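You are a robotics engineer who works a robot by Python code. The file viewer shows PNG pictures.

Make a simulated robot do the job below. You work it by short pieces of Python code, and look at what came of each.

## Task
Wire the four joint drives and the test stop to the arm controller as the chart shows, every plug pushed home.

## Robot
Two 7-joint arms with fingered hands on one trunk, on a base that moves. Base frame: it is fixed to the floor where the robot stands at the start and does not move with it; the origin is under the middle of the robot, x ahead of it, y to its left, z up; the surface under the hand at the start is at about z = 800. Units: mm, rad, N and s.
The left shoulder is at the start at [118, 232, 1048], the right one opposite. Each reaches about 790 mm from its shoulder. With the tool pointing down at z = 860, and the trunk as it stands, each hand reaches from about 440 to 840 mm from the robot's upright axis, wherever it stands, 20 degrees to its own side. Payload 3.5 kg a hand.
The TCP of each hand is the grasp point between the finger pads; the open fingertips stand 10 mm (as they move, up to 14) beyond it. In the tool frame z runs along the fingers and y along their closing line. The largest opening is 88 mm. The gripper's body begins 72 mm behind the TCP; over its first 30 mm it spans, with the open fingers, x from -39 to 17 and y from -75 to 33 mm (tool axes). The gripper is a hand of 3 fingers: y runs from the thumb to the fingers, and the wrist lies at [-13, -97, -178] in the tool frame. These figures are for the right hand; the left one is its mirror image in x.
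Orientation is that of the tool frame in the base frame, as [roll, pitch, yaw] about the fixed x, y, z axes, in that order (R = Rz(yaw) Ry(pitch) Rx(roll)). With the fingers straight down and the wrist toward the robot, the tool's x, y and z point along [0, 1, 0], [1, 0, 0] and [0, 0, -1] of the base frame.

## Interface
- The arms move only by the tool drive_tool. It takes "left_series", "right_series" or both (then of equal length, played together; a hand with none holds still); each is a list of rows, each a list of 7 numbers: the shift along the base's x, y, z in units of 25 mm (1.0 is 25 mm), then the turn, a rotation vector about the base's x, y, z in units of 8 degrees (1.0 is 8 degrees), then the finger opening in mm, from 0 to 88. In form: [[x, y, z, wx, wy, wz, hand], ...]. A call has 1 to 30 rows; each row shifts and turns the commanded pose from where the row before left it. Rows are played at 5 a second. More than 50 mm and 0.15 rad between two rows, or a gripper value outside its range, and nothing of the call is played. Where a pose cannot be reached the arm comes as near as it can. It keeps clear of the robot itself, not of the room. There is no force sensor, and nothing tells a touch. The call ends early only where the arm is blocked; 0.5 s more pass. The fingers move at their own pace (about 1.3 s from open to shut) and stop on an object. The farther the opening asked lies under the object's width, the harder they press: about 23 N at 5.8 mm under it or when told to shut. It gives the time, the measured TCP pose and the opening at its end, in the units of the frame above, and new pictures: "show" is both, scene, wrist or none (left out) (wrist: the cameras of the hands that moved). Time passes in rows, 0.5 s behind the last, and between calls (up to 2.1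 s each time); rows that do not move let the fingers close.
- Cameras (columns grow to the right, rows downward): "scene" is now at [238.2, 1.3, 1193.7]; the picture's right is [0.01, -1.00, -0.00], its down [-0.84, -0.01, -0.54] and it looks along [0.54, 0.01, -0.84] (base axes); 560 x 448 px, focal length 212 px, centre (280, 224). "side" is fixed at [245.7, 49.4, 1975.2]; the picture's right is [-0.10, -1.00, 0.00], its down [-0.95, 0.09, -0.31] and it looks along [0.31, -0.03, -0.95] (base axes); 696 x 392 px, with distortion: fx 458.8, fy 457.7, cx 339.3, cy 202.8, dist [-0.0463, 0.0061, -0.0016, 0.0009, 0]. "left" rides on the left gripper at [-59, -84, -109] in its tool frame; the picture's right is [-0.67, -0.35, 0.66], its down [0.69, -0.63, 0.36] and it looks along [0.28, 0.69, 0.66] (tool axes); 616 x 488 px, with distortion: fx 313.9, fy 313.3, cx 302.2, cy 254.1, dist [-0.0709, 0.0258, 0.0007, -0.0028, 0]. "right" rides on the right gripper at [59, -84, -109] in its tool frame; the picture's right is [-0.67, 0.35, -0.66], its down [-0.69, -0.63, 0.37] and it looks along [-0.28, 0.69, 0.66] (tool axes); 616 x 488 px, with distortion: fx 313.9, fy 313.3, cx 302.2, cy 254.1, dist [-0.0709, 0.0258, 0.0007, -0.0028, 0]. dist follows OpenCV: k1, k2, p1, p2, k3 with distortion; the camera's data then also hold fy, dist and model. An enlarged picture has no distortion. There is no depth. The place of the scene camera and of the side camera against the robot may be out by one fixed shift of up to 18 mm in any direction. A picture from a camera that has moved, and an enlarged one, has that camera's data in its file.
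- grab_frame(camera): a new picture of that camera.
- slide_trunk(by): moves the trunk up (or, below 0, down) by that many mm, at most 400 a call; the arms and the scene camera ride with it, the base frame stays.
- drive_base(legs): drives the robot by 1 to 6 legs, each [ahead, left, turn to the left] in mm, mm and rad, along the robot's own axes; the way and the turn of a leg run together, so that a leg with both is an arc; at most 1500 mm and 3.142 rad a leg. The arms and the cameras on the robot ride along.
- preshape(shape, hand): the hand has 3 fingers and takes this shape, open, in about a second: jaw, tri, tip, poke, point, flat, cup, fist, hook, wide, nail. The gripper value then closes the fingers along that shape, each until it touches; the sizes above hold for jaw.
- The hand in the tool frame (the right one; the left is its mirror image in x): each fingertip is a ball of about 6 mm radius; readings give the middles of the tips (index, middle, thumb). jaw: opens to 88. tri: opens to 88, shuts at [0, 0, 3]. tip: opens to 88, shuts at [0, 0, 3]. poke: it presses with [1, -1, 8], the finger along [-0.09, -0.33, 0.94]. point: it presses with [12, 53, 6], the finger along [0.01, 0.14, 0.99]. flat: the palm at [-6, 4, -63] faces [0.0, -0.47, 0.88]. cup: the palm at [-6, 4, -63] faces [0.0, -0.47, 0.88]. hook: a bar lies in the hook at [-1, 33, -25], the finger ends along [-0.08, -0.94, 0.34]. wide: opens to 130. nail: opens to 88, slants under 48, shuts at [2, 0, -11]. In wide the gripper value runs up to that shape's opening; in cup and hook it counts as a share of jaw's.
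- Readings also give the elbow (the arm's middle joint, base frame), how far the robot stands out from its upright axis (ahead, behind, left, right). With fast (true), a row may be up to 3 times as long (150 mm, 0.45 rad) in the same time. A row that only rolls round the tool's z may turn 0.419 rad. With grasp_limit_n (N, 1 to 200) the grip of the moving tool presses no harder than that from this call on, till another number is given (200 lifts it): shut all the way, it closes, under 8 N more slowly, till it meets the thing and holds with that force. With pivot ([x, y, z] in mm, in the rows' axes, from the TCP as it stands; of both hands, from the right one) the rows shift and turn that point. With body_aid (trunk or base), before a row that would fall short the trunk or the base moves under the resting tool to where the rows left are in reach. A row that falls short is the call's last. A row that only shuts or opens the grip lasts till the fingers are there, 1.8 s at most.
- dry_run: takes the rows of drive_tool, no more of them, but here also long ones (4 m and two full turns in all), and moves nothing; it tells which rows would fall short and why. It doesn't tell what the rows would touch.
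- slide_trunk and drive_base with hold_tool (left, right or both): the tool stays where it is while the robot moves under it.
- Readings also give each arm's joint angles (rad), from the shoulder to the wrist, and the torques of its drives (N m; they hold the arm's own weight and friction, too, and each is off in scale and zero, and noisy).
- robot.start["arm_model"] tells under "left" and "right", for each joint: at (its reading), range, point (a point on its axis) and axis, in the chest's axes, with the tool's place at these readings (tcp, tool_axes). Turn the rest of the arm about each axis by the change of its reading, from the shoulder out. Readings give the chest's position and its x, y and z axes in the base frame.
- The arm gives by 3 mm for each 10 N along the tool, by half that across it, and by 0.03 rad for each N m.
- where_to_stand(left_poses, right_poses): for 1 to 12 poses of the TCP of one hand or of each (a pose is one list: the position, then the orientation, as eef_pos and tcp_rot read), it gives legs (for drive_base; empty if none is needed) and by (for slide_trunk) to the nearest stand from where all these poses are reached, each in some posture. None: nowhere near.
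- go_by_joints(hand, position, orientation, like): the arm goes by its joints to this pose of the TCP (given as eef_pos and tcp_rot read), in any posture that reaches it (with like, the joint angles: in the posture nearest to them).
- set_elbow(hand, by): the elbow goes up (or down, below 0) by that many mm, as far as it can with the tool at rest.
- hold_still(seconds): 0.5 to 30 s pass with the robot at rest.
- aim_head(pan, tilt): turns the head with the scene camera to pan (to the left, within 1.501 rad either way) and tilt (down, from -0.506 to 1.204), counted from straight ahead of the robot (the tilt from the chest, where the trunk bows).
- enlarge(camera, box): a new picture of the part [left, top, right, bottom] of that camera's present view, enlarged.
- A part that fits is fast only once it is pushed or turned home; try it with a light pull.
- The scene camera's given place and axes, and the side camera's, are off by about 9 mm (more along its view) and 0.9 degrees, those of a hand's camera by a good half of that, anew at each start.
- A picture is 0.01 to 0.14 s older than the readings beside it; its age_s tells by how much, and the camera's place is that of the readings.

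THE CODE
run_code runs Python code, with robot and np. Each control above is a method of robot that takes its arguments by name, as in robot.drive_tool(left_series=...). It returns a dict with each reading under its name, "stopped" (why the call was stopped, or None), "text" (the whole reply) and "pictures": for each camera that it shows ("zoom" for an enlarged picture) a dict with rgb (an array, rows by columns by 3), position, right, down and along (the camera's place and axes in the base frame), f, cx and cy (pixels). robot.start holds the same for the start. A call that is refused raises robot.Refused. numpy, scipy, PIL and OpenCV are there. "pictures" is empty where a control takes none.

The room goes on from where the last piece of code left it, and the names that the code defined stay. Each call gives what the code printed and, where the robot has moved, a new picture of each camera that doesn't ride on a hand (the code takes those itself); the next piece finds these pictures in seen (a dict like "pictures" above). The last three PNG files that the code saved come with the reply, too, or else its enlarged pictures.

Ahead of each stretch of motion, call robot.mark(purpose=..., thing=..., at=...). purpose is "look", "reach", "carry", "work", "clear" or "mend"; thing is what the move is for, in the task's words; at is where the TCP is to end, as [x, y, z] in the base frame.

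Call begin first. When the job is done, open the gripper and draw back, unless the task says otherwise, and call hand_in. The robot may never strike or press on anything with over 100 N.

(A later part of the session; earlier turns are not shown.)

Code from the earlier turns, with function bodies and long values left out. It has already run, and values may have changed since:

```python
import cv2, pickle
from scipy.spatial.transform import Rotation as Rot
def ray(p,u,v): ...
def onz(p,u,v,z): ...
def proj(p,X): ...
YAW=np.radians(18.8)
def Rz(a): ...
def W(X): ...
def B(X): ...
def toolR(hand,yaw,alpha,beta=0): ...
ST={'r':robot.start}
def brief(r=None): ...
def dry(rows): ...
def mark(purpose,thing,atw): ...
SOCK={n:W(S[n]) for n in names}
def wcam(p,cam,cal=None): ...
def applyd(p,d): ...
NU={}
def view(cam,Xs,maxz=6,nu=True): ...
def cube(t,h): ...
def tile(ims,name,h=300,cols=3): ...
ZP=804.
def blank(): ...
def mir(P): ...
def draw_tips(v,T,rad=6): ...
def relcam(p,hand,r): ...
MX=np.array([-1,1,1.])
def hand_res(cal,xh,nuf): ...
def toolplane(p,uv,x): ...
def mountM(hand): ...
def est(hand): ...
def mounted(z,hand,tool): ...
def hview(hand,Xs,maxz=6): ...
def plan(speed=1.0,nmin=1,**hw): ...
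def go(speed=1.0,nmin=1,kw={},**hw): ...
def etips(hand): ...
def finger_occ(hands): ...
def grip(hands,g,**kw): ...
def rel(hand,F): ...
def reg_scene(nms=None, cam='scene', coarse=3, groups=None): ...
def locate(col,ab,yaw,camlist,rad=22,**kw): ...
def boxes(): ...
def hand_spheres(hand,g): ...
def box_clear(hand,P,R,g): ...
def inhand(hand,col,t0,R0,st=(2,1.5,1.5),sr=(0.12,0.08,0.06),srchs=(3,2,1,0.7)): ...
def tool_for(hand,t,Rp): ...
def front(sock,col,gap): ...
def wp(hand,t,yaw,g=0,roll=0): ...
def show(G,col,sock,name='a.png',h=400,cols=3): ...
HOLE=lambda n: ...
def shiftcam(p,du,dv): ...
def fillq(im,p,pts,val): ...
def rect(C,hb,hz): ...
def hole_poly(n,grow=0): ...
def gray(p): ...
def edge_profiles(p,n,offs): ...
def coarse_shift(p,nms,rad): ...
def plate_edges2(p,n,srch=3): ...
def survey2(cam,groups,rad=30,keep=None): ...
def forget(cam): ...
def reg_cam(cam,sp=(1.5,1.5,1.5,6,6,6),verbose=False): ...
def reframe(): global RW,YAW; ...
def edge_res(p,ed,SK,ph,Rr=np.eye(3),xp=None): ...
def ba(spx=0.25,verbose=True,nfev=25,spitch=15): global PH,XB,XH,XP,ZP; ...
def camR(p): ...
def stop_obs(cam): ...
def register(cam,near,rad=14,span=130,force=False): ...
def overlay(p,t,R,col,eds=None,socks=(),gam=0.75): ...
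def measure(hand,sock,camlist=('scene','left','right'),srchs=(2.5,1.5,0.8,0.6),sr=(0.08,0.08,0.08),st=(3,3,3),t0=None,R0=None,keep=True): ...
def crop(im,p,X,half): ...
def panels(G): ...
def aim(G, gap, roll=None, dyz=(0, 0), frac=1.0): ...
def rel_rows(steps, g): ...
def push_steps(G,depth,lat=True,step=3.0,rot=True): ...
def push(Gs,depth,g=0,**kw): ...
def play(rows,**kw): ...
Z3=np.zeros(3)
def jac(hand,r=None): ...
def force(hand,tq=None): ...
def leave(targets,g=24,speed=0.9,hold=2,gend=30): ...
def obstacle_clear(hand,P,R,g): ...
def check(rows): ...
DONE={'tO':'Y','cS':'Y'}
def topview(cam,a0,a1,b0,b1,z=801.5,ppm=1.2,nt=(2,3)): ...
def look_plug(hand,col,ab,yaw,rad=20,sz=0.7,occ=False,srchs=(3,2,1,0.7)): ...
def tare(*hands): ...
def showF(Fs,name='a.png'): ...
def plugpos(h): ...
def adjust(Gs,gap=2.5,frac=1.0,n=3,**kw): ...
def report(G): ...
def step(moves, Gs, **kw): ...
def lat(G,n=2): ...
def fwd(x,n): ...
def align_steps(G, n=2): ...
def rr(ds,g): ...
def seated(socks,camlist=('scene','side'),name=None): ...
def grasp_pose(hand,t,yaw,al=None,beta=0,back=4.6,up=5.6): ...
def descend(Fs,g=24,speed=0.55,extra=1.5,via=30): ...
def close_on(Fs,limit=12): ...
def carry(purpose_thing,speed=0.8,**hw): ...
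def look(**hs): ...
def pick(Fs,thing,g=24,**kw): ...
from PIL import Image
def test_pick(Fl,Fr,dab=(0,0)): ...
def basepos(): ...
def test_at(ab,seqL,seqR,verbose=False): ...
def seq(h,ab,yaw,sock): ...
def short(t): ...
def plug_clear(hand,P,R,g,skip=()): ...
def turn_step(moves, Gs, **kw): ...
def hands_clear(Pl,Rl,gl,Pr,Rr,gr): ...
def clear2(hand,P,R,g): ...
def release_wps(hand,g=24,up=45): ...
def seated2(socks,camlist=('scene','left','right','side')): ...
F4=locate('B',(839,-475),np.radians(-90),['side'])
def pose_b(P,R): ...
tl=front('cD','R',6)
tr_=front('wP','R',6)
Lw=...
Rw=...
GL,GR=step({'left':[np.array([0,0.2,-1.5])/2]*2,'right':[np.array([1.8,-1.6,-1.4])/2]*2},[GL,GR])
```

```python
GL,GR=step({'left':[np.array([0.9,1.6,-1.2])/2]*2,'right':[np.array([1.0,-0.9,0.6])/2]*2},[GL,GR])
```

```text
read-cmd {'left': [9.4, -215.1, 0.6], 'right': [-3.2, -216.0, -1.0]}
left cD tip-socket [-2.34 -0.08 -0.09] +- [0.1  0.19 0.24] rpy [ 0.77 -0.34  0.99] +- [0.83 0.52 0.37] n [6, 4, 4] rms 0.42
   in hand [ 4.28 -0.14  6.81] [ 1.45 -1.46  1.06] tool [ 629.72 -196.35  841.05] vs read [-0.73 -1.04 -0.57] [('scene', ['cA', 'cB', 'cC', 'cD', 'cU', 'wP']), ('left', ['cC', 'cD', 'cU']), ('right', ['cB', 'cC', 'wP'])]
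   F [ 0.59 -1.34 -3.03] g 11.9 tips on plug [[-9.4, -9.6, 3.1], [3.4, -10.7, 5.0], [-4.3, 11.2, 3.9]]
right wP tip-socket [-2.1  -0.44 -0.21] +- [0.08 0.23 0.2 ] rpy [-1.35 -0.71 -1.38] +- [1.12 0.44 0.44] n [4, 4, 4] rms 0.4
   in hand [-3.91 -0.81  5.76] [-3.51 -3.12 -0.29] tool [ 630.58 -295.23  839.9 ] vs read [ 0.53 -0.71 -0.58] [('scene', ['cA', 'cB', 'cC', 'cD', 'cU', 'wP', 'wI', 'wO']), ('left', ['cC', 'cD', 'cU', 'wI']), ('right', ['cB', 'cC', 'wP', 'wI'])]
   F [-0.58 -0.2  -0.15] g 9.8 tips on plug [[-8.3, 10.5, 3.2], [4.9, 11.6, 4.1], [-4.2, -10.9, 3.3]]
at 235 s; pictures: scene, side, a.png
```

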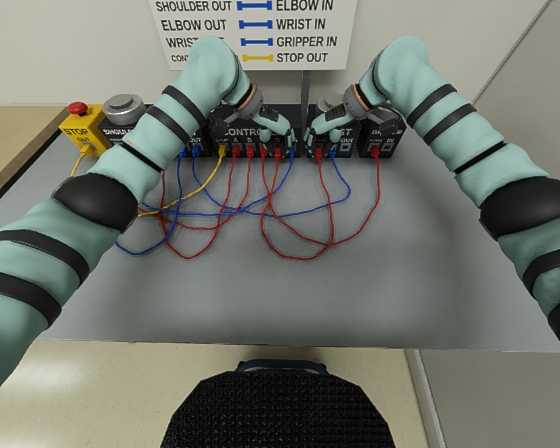

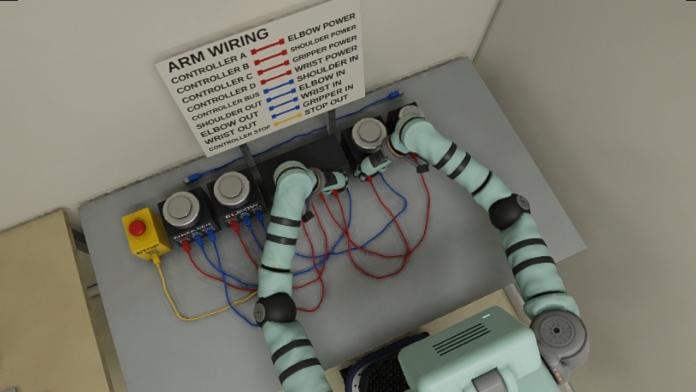

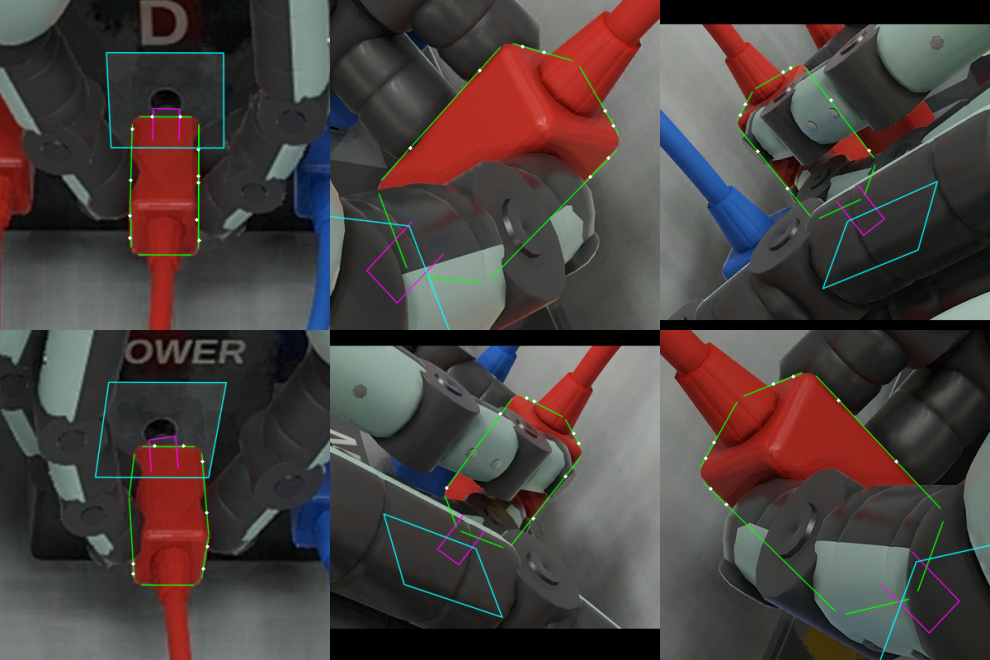

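```python
GL,GR=step({'left':[np.array([6.2,0,0])/3]*3,'right':[np.array([6.0,0.2,0.1])/3]*3},[GL,GR])
```

```text
read-cmd {'left': [8.7, -215.9, 1.9], 'right': [-3.5, -217.0, -1.1]}
left cD tip-socket [ 2.49  0.03 -0.02] +- [0.12 0.18 0.23] rpy [-0.12  1.09  2.09] +- [0.81 0.48 0.35] n [7, 4, 4] rms 0.47
   in hand [ 3.49 -0.15  6.92] [ 0.56 -0.09  2.2 ] tool [ 635.35 -196.71  841.9 ] vs read [-0.58 -0.63 -0.98] [('scene', ['cA', 'cB', 'cC', 'cD', 'cU', 'wP']), ('left', ['cC', 'cD', 'cU']), ('right', ['cC', 'wP'])]
   F [ 2.51 -0.57 -1.  ] g 11.9 tips on plug [[-8.9, -9.5, 2.9], [4.9, -10.0, 4.6], [-4.7, 10.9, 4.1]]
right wP tip-socket [ 2.78 -0.26 -0.04] +- [0.07 0.22 0.19] rpy [-1.2  -1.49 -1.44] +- [1.19 0.42 0.43] n [4, 4, 4] rms 0.51
   in hand [-3.28 -0.76  5.62] [-3.35 -3.88 -0.3 ] tool [ 636.09 -295.09  839.64] vs read [ 0.38  0.22 -0.76] [('scene', ['cA', 'cB', 'cC', 'cD', 'cU', 'wP', 'wI', 'wO']), ('left', ['cC', 'cD', 'cU', 'wI']), ('right', ['cC', 'wP', 'wI'])]
   F [ 3.57 -0.54 -1.12] g 9.8 tips on plug [[-7.7, 10.5, 3.1], [5.6, 11.6, 3.9], [-4.1, -10.4, 2.3]]
at 236 s; pictures: scene, side, a.png
```

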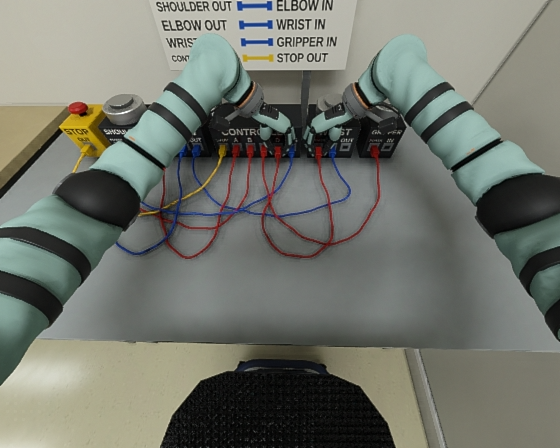

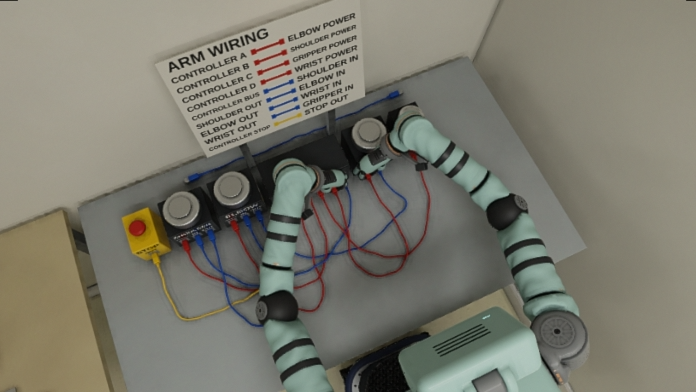

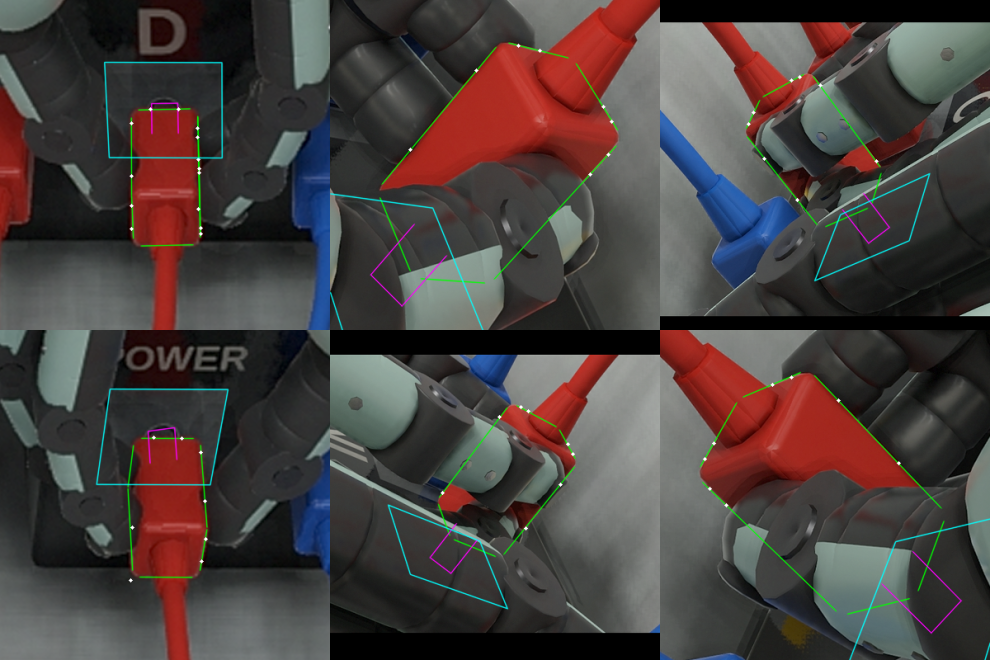

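```python
mv={'left':[np.array([0.3,0.3,0])]+[np.array([14.6,2.3,-1.6])/5]*5,'right':[np.array([0.3,-0.3,0])]+[np.array([13.6,-2.2,-0.6])/5]*5}
txt=dry({h:rel_rows([(d,Z3) for d in v],0) for h,v in mv.items()}); print(txt.split('\n')[0]); assert 'short' not in txt
GL,GR=step(mv,[GL,GR],grasp_limit_n=200); brief()
```

```text
every row is in reach
read-cmd {'left': [5.1, -217.5, 2.8], 'right': [-7.0, -216.4, 0.8]}
left cD tip-socket [ 9.49  0.54 -0.09] +- [0.12 0.19 0.22] rpy [0.53 1.08 3.01] +- [0.78 0.41 0.35] n [7, 4, 4] rms 0.35
   in hand [-0.69  0.37  6.27] [ 1.28 -0.1   3.46] tool [ 646.59 -196.07  841.59] vs read [-0.68 -1.02 -0.59] [('scene', ['cA', 'cB', 'cC', 'cD', 'cU', 'wP']), ('left', ['cC', 'cD', 'wP']), ('right', ['cD', 'wP'])]
   F [10.8   1.22 -2.43] g 10.1 tips on plug [[-4.7, -9.8, 2.9], [9.0, -9.8, 4.6], [-2.8, 9.7, 3.4]]
right wP tip-socket [9.58 0.06 0.04] +- [0.07 0.21 0.17] rpy [-1.7   0.13  2.13] +- [1.08 0.37 0.41] n [4, 5, 4] rms 0.36
   in hand [-0.39  0.41  6.01] [-4.15 -2.07  2.91] tool [ 645.71 -297.53  841.  ] vs read [-0.46 -0.33 -0.77] [('scene', ['cA', 'cB', 'cC', 'cD', 'cU', 'wP', 'wI', 'wO']), ('left', ['cC', 'cD', 'wP', 'wI']), ('right', ['cD', 'wP', 'wI', 'wO'])]
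   F [10.88 -2.65 -2.25] g 7.8 tips on plug [[-7.0, 10.1, 1.7], [9.9, 10.1, 4.6], [-2.9, -9.9, 2.7]]
left [ 646.91 -195.84  842.6 ] g 10.1 q [ 1.5   0.36 -0.5   0.85  1.84 -1.7  -0.53] elb [389.09  30.38 965.8 ]
right [ 646.86 -296.91  842.3 ] g 7.8 q [ 1.45  0.56 -0.61  0.95  2.05 -1.68 -0.57] elb [ 384.   -510.32  965.3 ]
base [ -16.68 -210.57] 0.03 t 238.1 stopped None
at 238 s; pictures: scene, side, a.png
```

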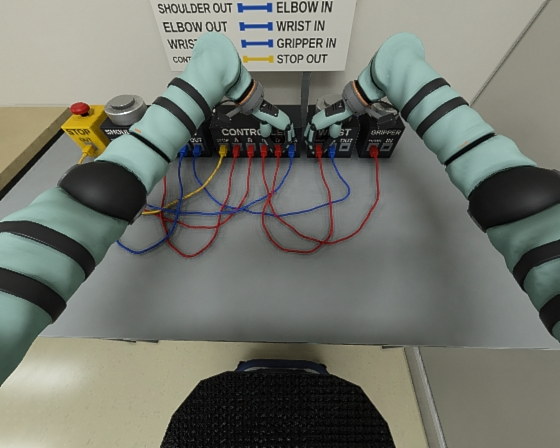

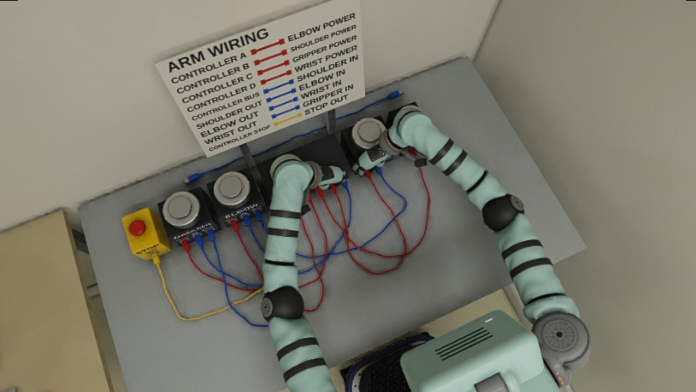

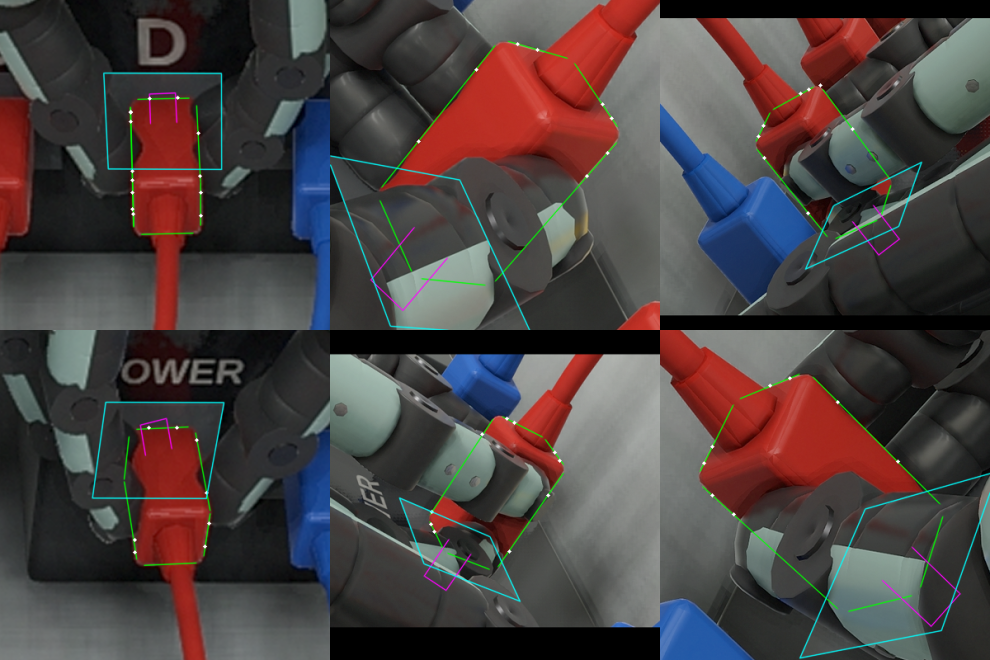

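```python
GL,GR=step({'left':[np.array([0.8,2.4,-0.6])/2]*2,'right':[np.array([0.8,2.0,0])/2]*2},[GL,GR])
```

```text
read-cmd {'left': [5.5, -219.3, 3.7], 'right': [-7.5, -217.0, 1.2]}
left cD tip-socket [ 9.69  0.38 -0.16] +- [0.12 0.22 0.22] rpy [0.4  1.25 1.17] +- [0.83 0.41 0.39] n [6, 4, 4] rms 0.46
   in hand [-1.48  1.05  6.38] [1.14 0.11 1.58] tool [ 647.54 -194.78  841.79] vs read [-0.98 -0.29 -0.72] [('scene', ['cA', 'cB', 'cC', 'cD', 'cU', 'wP']), ('left', ['cC', 'cD', 'wP']), ('right', ['wP'])]
   F [ 8.82  2.85 -2.75] g 10.2 tips on plug [[-4.2, -10.8, 2.6], [8.5, -11.0, 4.6], [-4.3, 10.2, 3.5]]
right wP tip-socket [ 9.77 -0.02 -0.06] +- [0.07 0.21 0.17] rpy [-1.53  0.23  0.73] +- [1.05 0.38 0.41] n [4, 5, 4] rms 0.37
   in hand [-0.15 -0.04  5.87] [-3.8  -1.99  1.58] tool [ 646.15 -296.55  840.83] vs read [-0.33 -0.81 -1.28] [('scene', ['cA', 'cB', 'cC', 'cD', 'cU', 'wP', 'wI', 'wO']), ('left', ['cC', 'cD', 'wP']), ('right', ['wP', 'wI', 'wO'])]
   F [14.69  0.71 -1.87] g 7.8 tips on plug [[-7.7, 9.7, 2.8], [9.1, 10.8, 4.4], [-2.4, -9.5, 2.7]]
at 239 s; pictures: scene, side, a.png
```

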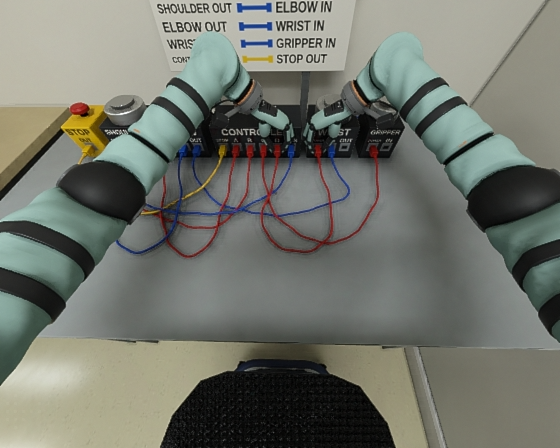

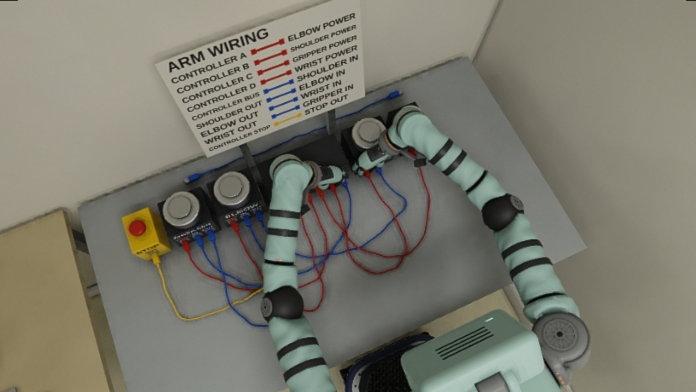

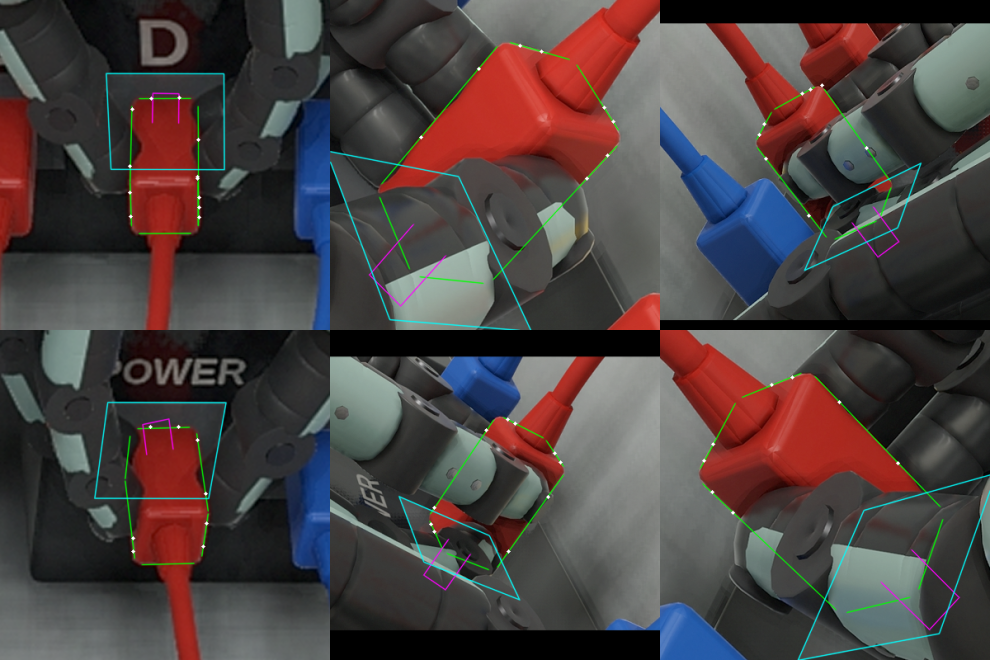

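```python
GL,GR=step({'left':[np.array([-7.2,-1.4,2.0])/3]*3,'right':[np.array([-8.2,0.6,1.6])/3]*3},[GL,GR])
DONE.update(cD='R',wP='R')
```

```text
read-cmd {'left': [10.5, -217.7, 1.8], 'right': [-2.6, -216.7, -1.9]}
left cD tip-socket [ 9.75  0.38 -0.11] +- [0.12 0.21 0.22] rpy [0.81 0.5  0.77] +- [0.85 0.4  0.37] n [6, 4, 4] rms 0.45
   in hand [0.34 0.95 6.6 ] [ 1.47 -0.69  0.92] tool [ 645.76 -194.71  841.56] vs read [-0.51 -0.45 -1.01] [('scene', ['cA', 'cB', 'cC', 'cD', 'cU', 'wP']), ('left', ['cC', 'cD', 'wP']), ('right', ['wP'])]
   F [-0.29  0.9  -2.8 ] g 10.2 tips on plug [[-5.0, -10.1, 3.9], [6.9, -10.9, 4.6], [-3.8, 10.7, 3.7]]
right wP tip-socket [9.73 0.1  0.01] +- [0.07 0.25 0.2 ] rpy [-1.87 -0.17  1.65] +- [1.12 0.47 0.46] n [4, 4, 4] rms 0.34
   in hand [-2.95 -0.86  5.58] [-4.12 -2.37  2.85] tool [ 643.36 -295.91  840.24] vs read [ 0.23 -1.05 -0.38] [('scene', ['cA', 'cB', 'cC', 'cD', 'cU', 'wP', 'wI', 'wO']), ('left', ['cC', 'cD', 'wP']), ('right', ['wP', 'wI'])]
   F [-4.43  3.04 -0.5 ] g 8.5 tips on plug [[-7.8, 9.8, 2.9], [7.7, 12.1, 4.0], [-3.9, -10.0, 2.3]]
at 240 s; pictures: scene, side, a.png
```

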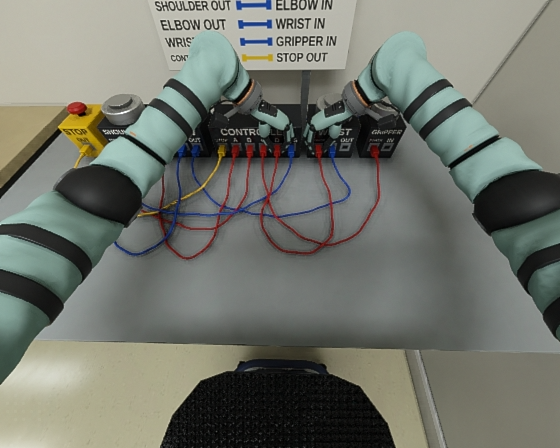

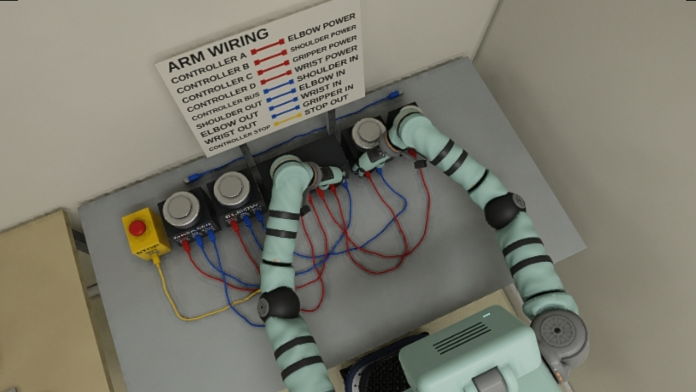

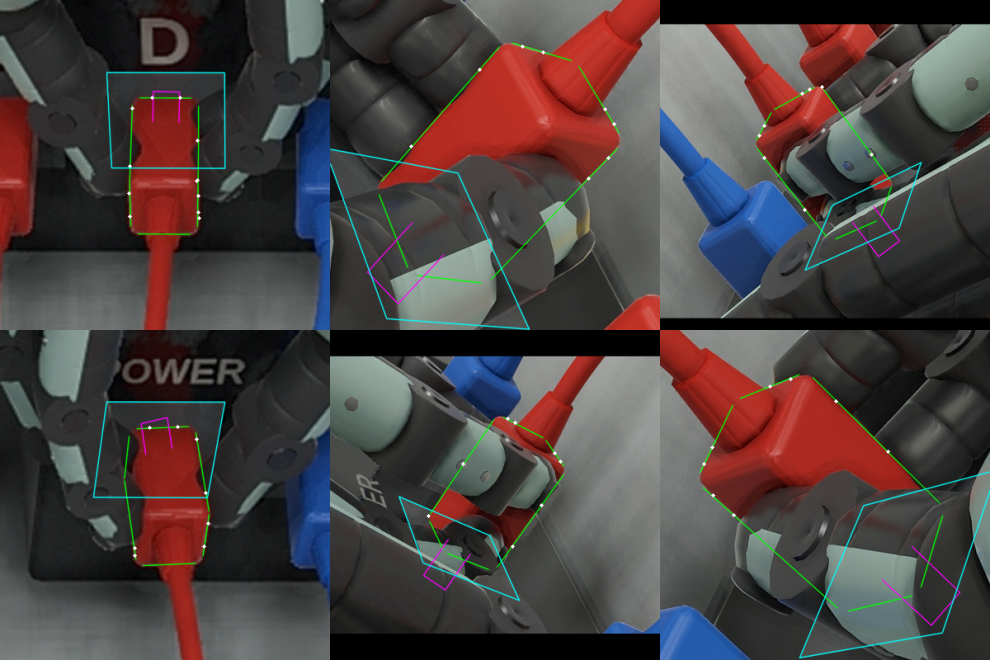

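```python
GL,GR=step({'left':[np.array([-2.0,-0.2,0.4])],'right':[np.array([1.4,-0.6,0])]},[GL,GR])
```

```text
read-cmd {'left': [12.0, -217.0, 0.9], 'right': [-4.2, -216.8, -0.8]}
left cD tip-socket [9.6  0.48 0.14] +- [0.09 0.19 0.2 ] rpy [ 1.24 -0.6   0.8 ] +- [0.84 0.41 0.34] n [7, 4, 4] rms 0.51
   in hand [1.06 0.78 6.49] [ 1.89 -1.72  0.9 ] tool [ 644.89 -194.8   841.16] vs read [-0.85 -1.01 -0.97] [('scene', ['cA', 'cB', 'cC', 'cD', 'cU', 'wP']), ('left', ['cC', 'cD', 'wP']), ('right', ['cC', 'cD', 'wP'])]
   F [-4.63  0.08 -3.19] g 10.2 tips on plug [[-5.7, -10.2, 3.8], [6.2, -11.1, 4.4], [-4.5, 10.6, 3.5]]
right wP tip-socket [9.65 0.13 0.05] +- [0.07 0.23 0.19] rpy [-1.55 -0.01  1.85] +- [1.1  0.43 0.43] n [4, 5, 4] rms 0.29
   in hand [-2.57 -0.65  5.85] [-3.85 -2.31  2.92] tool [ 643.65 -296.21  840.65] vs read [ 0.69 -0.62 -1.12] [('scene', ['cA', 'cB', 'cC', 'cD', 'cU', 'wP', 'wI', 'wO']), ('left', ['cC', 'cD', 'wP']), ('right', ['cC', 'cD', 'wP', 'wI', 'wO'])]
   F [0.66 2.33 1.36] g 8.5 tips on plug [[-7.4, 9.6, 3.1], [8.0, 11.9, 4.3], [-3.6, -10.3, 2.6]]
at 241 s; pictures: scene, side, a.png
```

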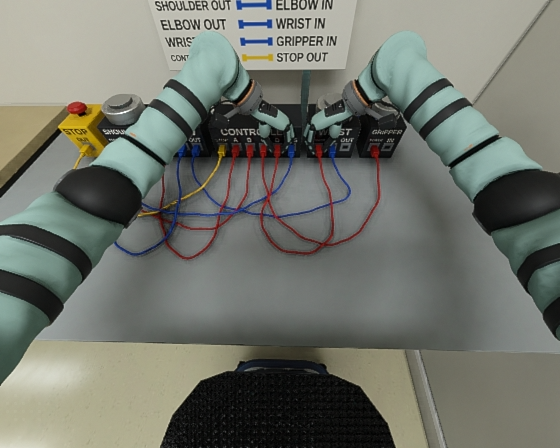

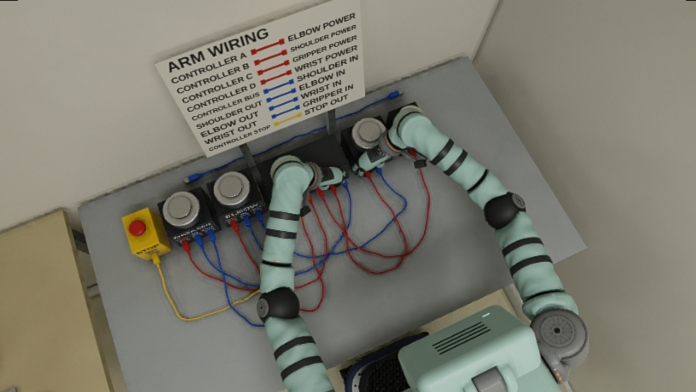

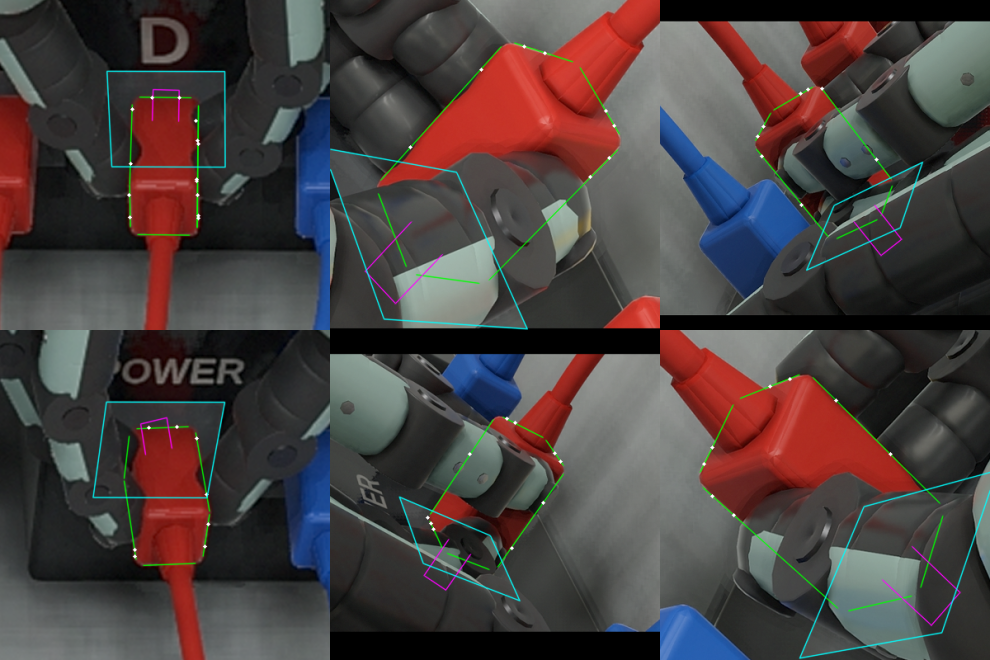

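```python
cr=np.array([-0.67,0.35,-0.66]);cd=np.array([-0.69,-0.63,0.37]);ca=np.array([-0.28,0.69,0.66]);c0=np.array([59,-84,-109.])
def camcorners(s=21,f=0,b=23): return np.array([c0+i*s*cr+j*s*cd+k*ca for k in(f,-b) for i,j in((1,1),(1,-1),(-1,-1),(-1,1))])
def drawbox(im,v,X,col):
    uv=proj(v,X).astype(int)
    for i,j in [(0,1),(1,2),(2,3),(3,0),(4,5),(5,6),(6,7),(7,4),(0,4),(1,5),(2,6),(3,7)]: cv2.line(im,tuple(map(int,uv[i])),tuple(map(int,uv[j])),col,1)
body=np.array([[x,y,z] for z in(-72,-102) for x,y in((-39,-75),(17,-75),(17,33),(-39,33))],float)
ims=[]
for h,m in (('right',np.ones(3)),('left',MX)):
    P,R=est(h)
    for c in('scene','side'):
        v=view(c,cube(P+R@(np.array([15,-55,-95])*m),[70,80,80]))
        im=v['rgb'].copy(); drawbox(im,v,(camcorners()*m)@R.T+P,(255,0,255)); drawbox(im,v,(body*m)@R.T+P,(255,255,0)); ims.append(im)
tile(ims,'a.png',h=450,cols=2)
v=view('side',cube(np.array([790,-470,850]),[110,150,60])); v2=view('scene',cube(np.array([790,-520,850]),[110,150,60]))
tile([v['rgb'],v2['rgb']],'b.png',h=520)
```

```text
at 241 s; pictures: a.png, b.png
```

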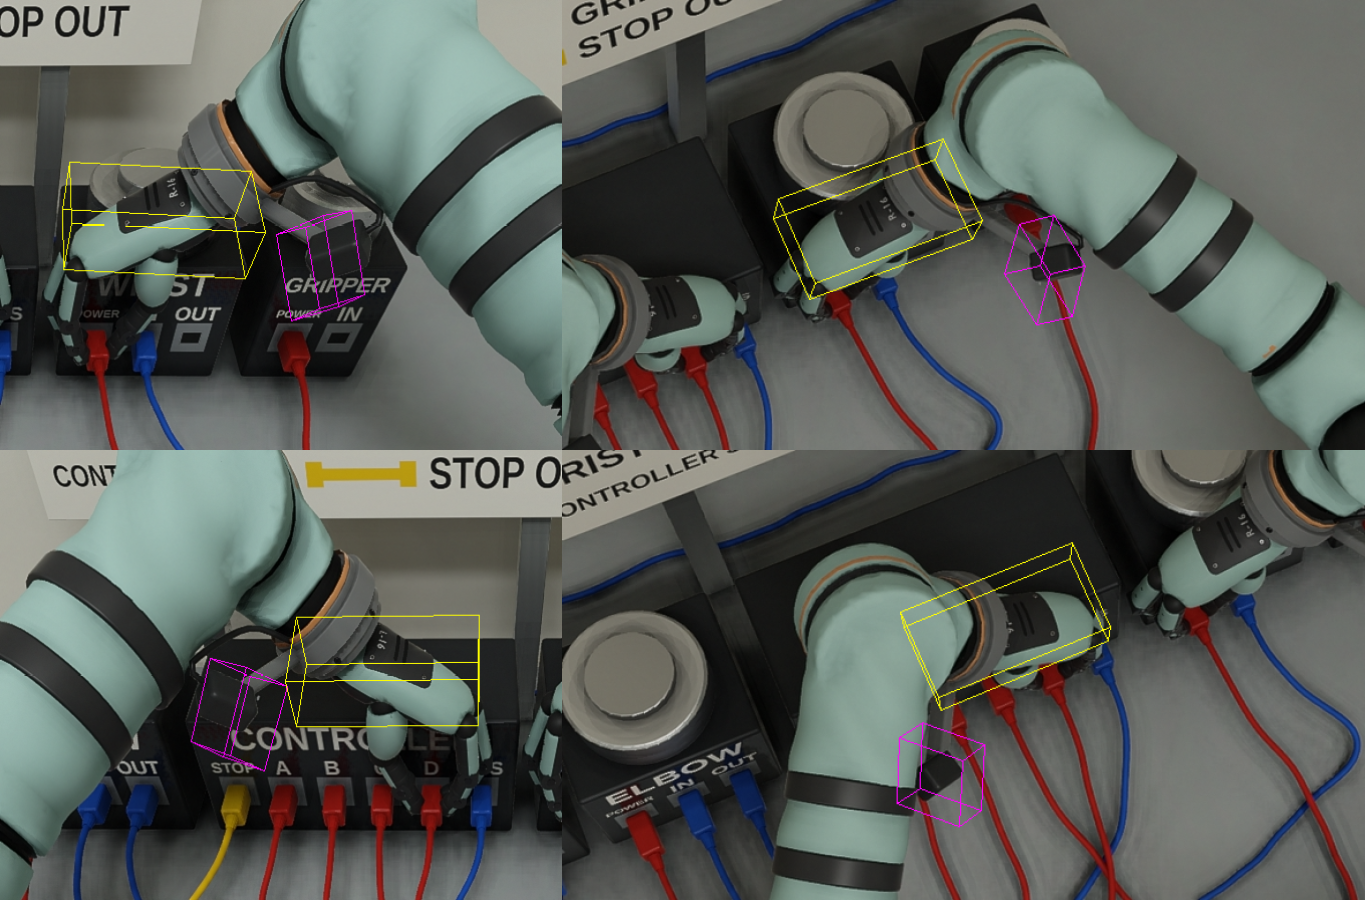

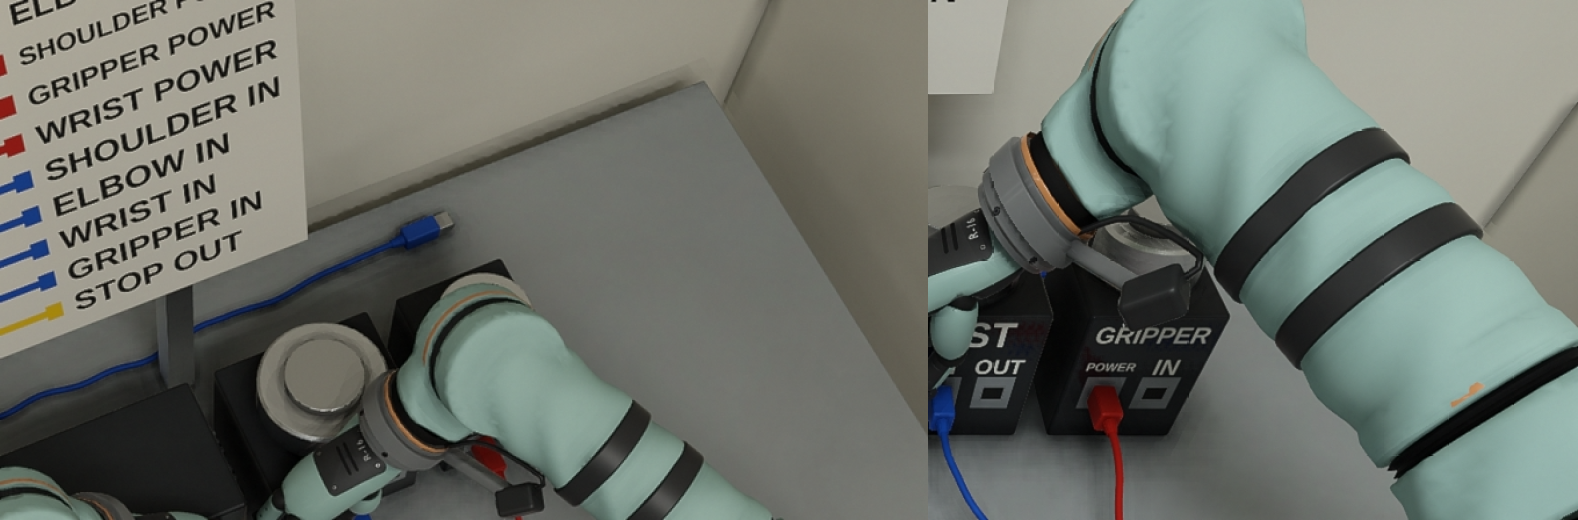

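```python
def hand_model(g,hand='right'):
    m=MX if hand=='left' else np.ones(3); out={}
    H=hand_spheres('right',g)[:-6]; out['fingers']=H[:30]; out['thumb']=H[30:]
    cap=lambda p,q,r,n=6:np.array([[*(np.array(p)+(np.array(q,float)-p)*t),r] for t in np.linspace(0,1,n)])
    out['palm']=np.r_[cap([0,17,-70],[0,-42,-105],17),cap([-18,17,-70],[-20,-42,-105],17)]
    ax=np.array([0,-.62,-.78]); u=np.array([1.,0,0]); v=np.cross(ax,u)
    out['ring']=np.array([[*(np.array([-12,-53,-118])+k*ax+29*(np.cos(t)*u+np.sin(t)*v)),6] for k in(0,12,24) for t in np.linspace(0,6.28,20)])
    out['cam']=np.r_[[[63,-93,-117,19]],cap([15,-70,-115],[58,-92,-120],7)]
    out['wrist']=np.array([[-13,-97,-178,47]])
    return {k:v*np.r_[m,1] for k,v in out.items()}
def sd_box(X,lo,hi): 
    q=np.maximum(np.array(lo)-X,X-np.array(hi)); return np.linalg.norm(np.maximum(q,0),axis=1)+np.minimum(q.max(1),0)
def sd_cyl(X,c,r,z):
    q=np.stack([np.linalg.norm(X[:,:2]-c,axis=1)-r,X[:,2]-z],1); return np.linalg.norm(np.maximum(q,0),axis=1)+np.minimum(q.max(1),0)
def env(X):
    return {'gbox':sd_box(X,[661,-490,0],[761,-407,890]),'gring':sd_cyl(X,[711,-450],33,917),'gknob':sd_cyl(X,[711,-450],21,926),'wbox':sd_box(X,[661,-386,0],[761,-274,890]),
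            'wring':sd_cyl(X,[711,-330],44,917),'wknob':sd_cyl(X,[711,-330],27,926),'chart':sd_box(X,[785,-360,945],[800,75,1260]),'wall':879-X[:,0],'rwall':X[:,1]+805}
def lane(P,R,g,hand='right',n=3):
    res=[]
    for k,H in hand_model(g,hand).items():
        X=H[:,:3]@R.T+P
        for e,d in env(X).items(): res.append((round(float((d-H[:,3]).min()),1),k,e))
    return sorted(res)[:n]
t4=F4['t']
for dy in (0,-8):
  for al in (7,0,-8,-15):
    for be in (0,5,10):
        P,R=grasp_pose('right',t4,F4['yaw']+np.radians(dy),al=np.radians(al),beta=np.radians(be))
        print(dy,al,be,lane(P,R,21),(P+R@[-13,-97,-178]).round())
```

```text
0 7 0 [(-7.1, 'fingers', 'wall'), (-0.7, 'palm', 'wall'), (11.7, 'cam', 'gbox')] [ 748. -468.  990.]
0 7 5 [(-3.3, 'fingers', 'wall'), (1.8, 'ring', 'gring'), (3.6, 'cam', 'gbox')] [ 733. -469.  981.]
0 7 10 [(-8.2, 'ring', 'gring'), (-5.0, 'cam', 'gbox'), (-2.5, 'wrist', 'gknob')] [ 719. -469.  971.]
0 0 0 [(-7.3, 'fingers', 'wall'), (-0.9, 'palm', 'wall'), (4.8, 'cam', 'gring')] [ 749. -490.  990.]
0 0 5 [(-4.9, 'cam', 'gring'), (-3.5, 'fingers', 'wall'), (5.3, 'palm', 'wall')] [ 734. -491.  981.]
0 0 10 [(-10.7, 'cam', 'gring'), (-2.6, 'ring', 'gring'), (-0.7, 'fingers', 'wall')] [ 719. -491.  970.]
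0 -8 0 [(-7.5, 'fingers', 'wall'), (-1.1, 'palm', 'wall'), (3.5, 'cam', 'gring')] [ 749. -515.  986.]
0 -8 5 [(-8.0, 'cam', 'gring'), (-4.5, 'cam', 'gknob'), (-3.7, 'fingers', 'wall')] [ 735. -515.  977.]
0 -8 10 [(-17.6, 'cam', 'gring'), (-12.6, 'cam', 'gknob'), (-1.1, 'fingers', 'wall')] [ 721. -515.  967.]
0 -15 0 [(-7.6, 'fingers', 'wall'), (-1.3, 'palm', 'wall'), (5.9, 'cam', 'gknob')] [ 750. -536.  980.]
0 -15 5 [(-7.9, 'cam', 'gknob'), (-4.0, 'fingers', 'wall'), (-3.6, 'cam', 'gring')] [ 736. -536.  971.]
0 -15 10 [(-20.0, 'cam', 'gknob'), (-13.0, 'cam', 'gring'), (-1.5, 'fingers', 'wall')] [ 722. -536.  961.]
-8 7 0 [(-9.2, 'fingers', 'wall'), (-2.0, 'palm', 'wall'), (11.1, 'cam', 'wbox')] [ 751. -455.  990.]
-8 7 5 [(-5.0, 'fingers', 'wall'), (0.9, 'ring', 'gring'), (2.6, 'cam', 'wbox')] [ 736. -453.  981.]
-8 7 10 [(-9.6, 'ring', 'gring'), (-6.5, 'cam', 'wbox'), (-2.5, 'wrist', 'gknob')] [ 722. -452.  971.]
-8 0 0 [(-8.3, 'fingers', 'wall'), (-1.0, 'palm', 'wall'), (15.5, 'ring', 'gring')] [ 748. -477.  990.]
-8 0 5 [(-4.5, 'fingers', 'wall'), (2.9, 'ring', 'gring'), (5.1, 'palm', 'wall')] [ 733. -475.  981.]
-8 0 10 [(-7.7, 'ring', 'gring'), (-2.6, 'wrist', 'gknob'), (-1.6, 'fingers', 'wall')] [ 719. -473.  970.]
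-8 -8 0 [(-7.3, 'fingers', 'wall'), (0.1, 'palm', 'wall'), (12.1, 'cam', 'gring')] [ 745. -501.  986.]
-8 -8 5 [(-3.9, 'fingers', 'wall'), (1.0, 'cam', 'gring'), (6.2, 'palm', 'wall')] [ 731. -500.  977.]
-8 -8 10 [(-8.0, 'cam', 'gring'), (-1.1, 'fingers', 'wall'), (-1.1, 'ring', 'gring')] [ 717. -498.  967.]
-8 -15 0 [(-6.4, 'fingers', 'wall'), (1.1, 'palm', 'wall'), (9.7, 'cam', 'gring')] [ 743. -522.  980.]
-8 -15 5 [(-3.5, 'fingers', 'wall'), (-2.3, 'cam', 'gring'), (0.5, 'cam', 'gknob')] [ 729. -520.  971.]
-8 -15 10 [(-13.0, 'cam', 'gring'), (-8.6, 'cam', 'gknob'), (-0.6, 'fingers', 'wall')] [ 715. -519.  961.]
at 241 s; pictures: none, as the robot has not moved
```

```python
r1=robot.enlarge(camera='scene',box=[380,340,470,448]); r2=robot.enlarge(camera='side',box=[440,0,540,70]); r3=robot.enlarge(camera='scene',box=[480,0,560,110]); r4=robot.enlarge(camera='side',box=[490,270,580,392])
Z=[r['pictures']['zoom'] for r in (r1,r2,r3,r4)]
for z in Z: print(z['rgb'].shape)
cv=[np.pad(z['rgb'],((0,460-z['rgb'].shape[0]),(0,700-z['rgb'].shape[1]),(0,0))) for z in Z]
Image.fromarray(np.concatenate([np.concatenate(cv[:2],1),np.concatenate(cv[2:],1)],0)).save('a.png')
```

```text
(448, 560, 3)
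(390, 696, 3)
(448, 560, 3)
(390, 696, 3)
at 241 s; pictures: a.png
```

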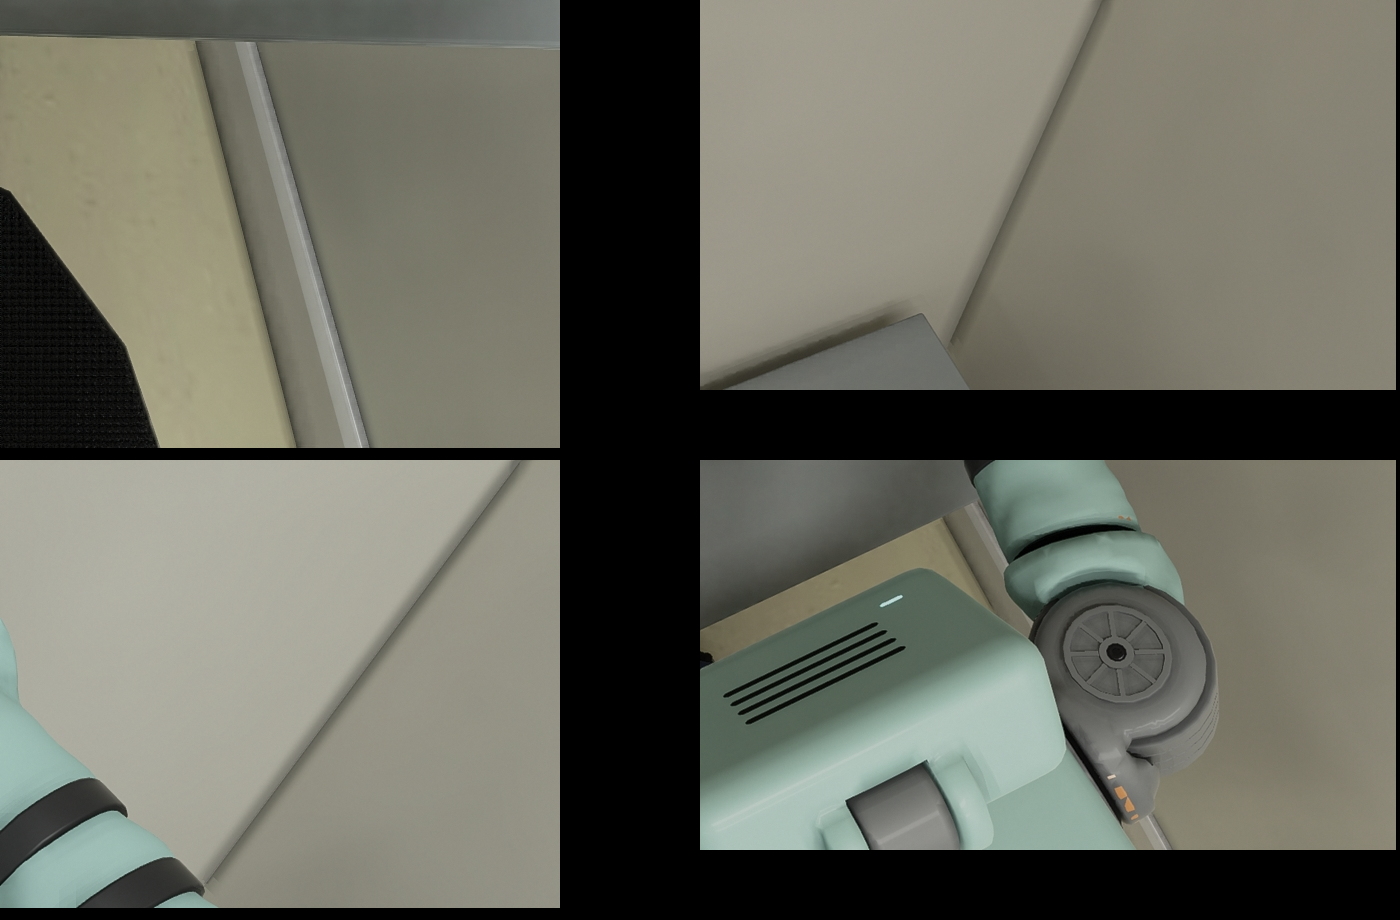

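```python
def wv(z,cam):
    p=wcam(z,cam); k=(cam,ST['r']['clock'] if cam!='side' else 0)
    return applyd(p,NU[k]) if k in NU else p
V=[wv(z,c) for z,c in zip(Z,('scene','side','scene','side'))]
print('skirting foot',onz(V[0],196,42,0),onz(V[0],296,447,0),onz(V[3],944-700,517-460,0))
# skirting top edge at the wall: two rays in the b-z plane
def bz(v,u,w): o,d=ray(v,u,w); return o[1:],d[1:]
(o1,d1),(o2,d2)=bz(V[0],256,42),bz(V[3],975-700,503-460); s=np.linalg.solve(np.stack([d1,-d2],1),o2-o1); print('wall edge',o1+d1*s[0])
for v,pts in ((V[1],[(1104-700,2),(955-700,340)]),(V[2],[(520,2),(212,878-460)])):
    for u,w in pts:
        o,d=ray(v,u,w); print(v['position'].round(),'a at wall b=-810,-830,-850,-880:',[round(o[0]+d[0]*(b-o[1])/d[1]) for b in(-810,-830,-850,-880)])
print('table corner',onz(V[1],921-700,313,799))
blank()
```

```text
skirting foot [ 259.43 -792.42    0.  ] [ -70.03 -790.6    -0.  ] [ 219.55 -795.12    0.  ]
wall edge [-794.06  121.98]
[ 243.  -41. 1962.] a at wall b=-810,-830,-850,-880: [908, 925, 942, 968]
[ 243.  -41. 1962.] a at wall b=-810,-830,-850,-880: [906, 923, 940, 966]
[ 213. -216. 1181.] a at wall b=-810,-830,-850,-880: [910, 933, 957, 992]
[ 213. -216. 1181.] a at wall b=-810,-830,-850,-880: [908, 931, 955, 990]
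table corner [ 880.8  -745.37  799.  ]
at 241 s; pictures: z.png
```

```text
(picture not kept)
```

```python
def basepose():
    x,y,h=ST['r']['robot x, y, heading']; return np.r_[W([x,y,0])[:2],np.degrees(h-YAW)]
def to_now(Bs,P,R,Bn=None):
    Bn=basepose() if Bn is None else Bn; Q=Rz(np.radians(Bn[2]-Bs[2]))
    return np.r_[Bn[:2],0]+Q@(np.array(P,float)-np.r_[Bs[:2],0]),Q@R
def test_seq(**hs):
    rows={}
    for h,seq in hs.items():
        P,R=est(h); rs=[]
        for Bs,Pn,Rn in seq:
            Pn,Rn=to_now(np.array(Bs,float),Pn,Rn); w=Rot.from_matrix(Rn@R.T).as_rotvec()
            rs.append([float(x) for x in [*(B(Pn-P)/25),*(B(w)/np.radians(8)),20.]]); P,R=Pn,Rn
        rows[h]=rs
    return ' | '.join(l[:260] for l in dry(rows).split('\n') if 'fingertips' not in l)
TR=lambda yaw,al=7,be=0,h='right':toolR(h,np.radians(yaw),np.radians(al),np.radians(be)*(1 if h=='right' else -1))
P4,R4_=grasp_pose('right',t4,F4['yaw']+np.radians(-3))
B1=(-15,-275,33);B2=(-400,-165,0);B3=(10,-200,-8)
for B1 in [(-15,-275,33),(-15,-275,27),(-15,-275,22)]:
    s=[(B1,[600,-420,990],TR(-50)),(B1,[760,-490,1000],TR(-85)),(B1,P4+[0,0,120],R4_),(B1,P4,R4_),(B1,P4+[12,0,0],R4_),(B1,P4+[-5,-10,55],R4_),(B1,[815,-560,870],TR(-92)),(B1,[765,-640,870],TR(-95)),(B1,[640,-640,875],TR(-100)),(B1,[540,-560,890],TR(-100))]
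    print(B1,test_seq(right=s))
for x,y,z,yw,be in [(300,-430,1100,-90,0),(380,-430,1100,-90,0),(380,-430,1100,-110,0),(380,-430,1100,-90,15),(340,-480,1080,-110,10),(340,-480,1000,-110,0),(340,-480,900,-120,0)]:
    print((x,y,z,yw,be),test_seq(right=[((0,0,0),[450,-430,920],TR(-90)),((0,0,0),[x,y,z],TR(yw,7,be))]))
for B3 in [(10,-200,-8),(0,-200,-8),(10,-200,-12),(-10,-200,-8)]:
    Pf,Rf=grasp_pose('left',np.array([470,-530,ZP]),np.radians(6))
    sl=[(B3,[520,-280,920],TR(0,h='left')),(B3,Pf+[0,0,90],Rf),(B3,Pf,Rf),(B3,[560,-400,900],TR(0,h='left')),(B3,*grasp_pose('left',SOCK['wO']-[2,0,0],0))]
    sr=[(B3,[450,-640,950],TR(-90)),(B3,[330,-680,1100],TR(-95,7,10)),(B3,[330,-680,1100],TR(-95,7,10)),(B3,[540,-560,930],TR(-25)),(B3,*grasp_pose('right',SOCK['gI']-[2,0,0],0))]
    print(B3,test_seq(left=sl,right=sr))
```

```text
(-15, -275, 33) every row is in reach
(-15, -275, 27) every row is in reach
(-15, -275, 22) every row is in reach
(300, -430, 1100, -90, 0) every row is in reach
(380, -430, 1100, -90, 0) every row is in reach
(380, -430, 1100, -110, 0) every row is in reach
(380, -430, 1100, -90, 15) every row is in reach
(340, -480, 1080, -110, 10) every row is in reach
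(340, -480, 1000, -110, 0) every row is in reach
(340, -480, 900, -120, 0) every row is in reach
(10, -200, -8) every row is in reach
(0, -200, -8) every row is in reach
(10, -200, -12) every row is in reach
(-10, -200, -8) every row is in reach
at 241 s; pictures: scene, side
```

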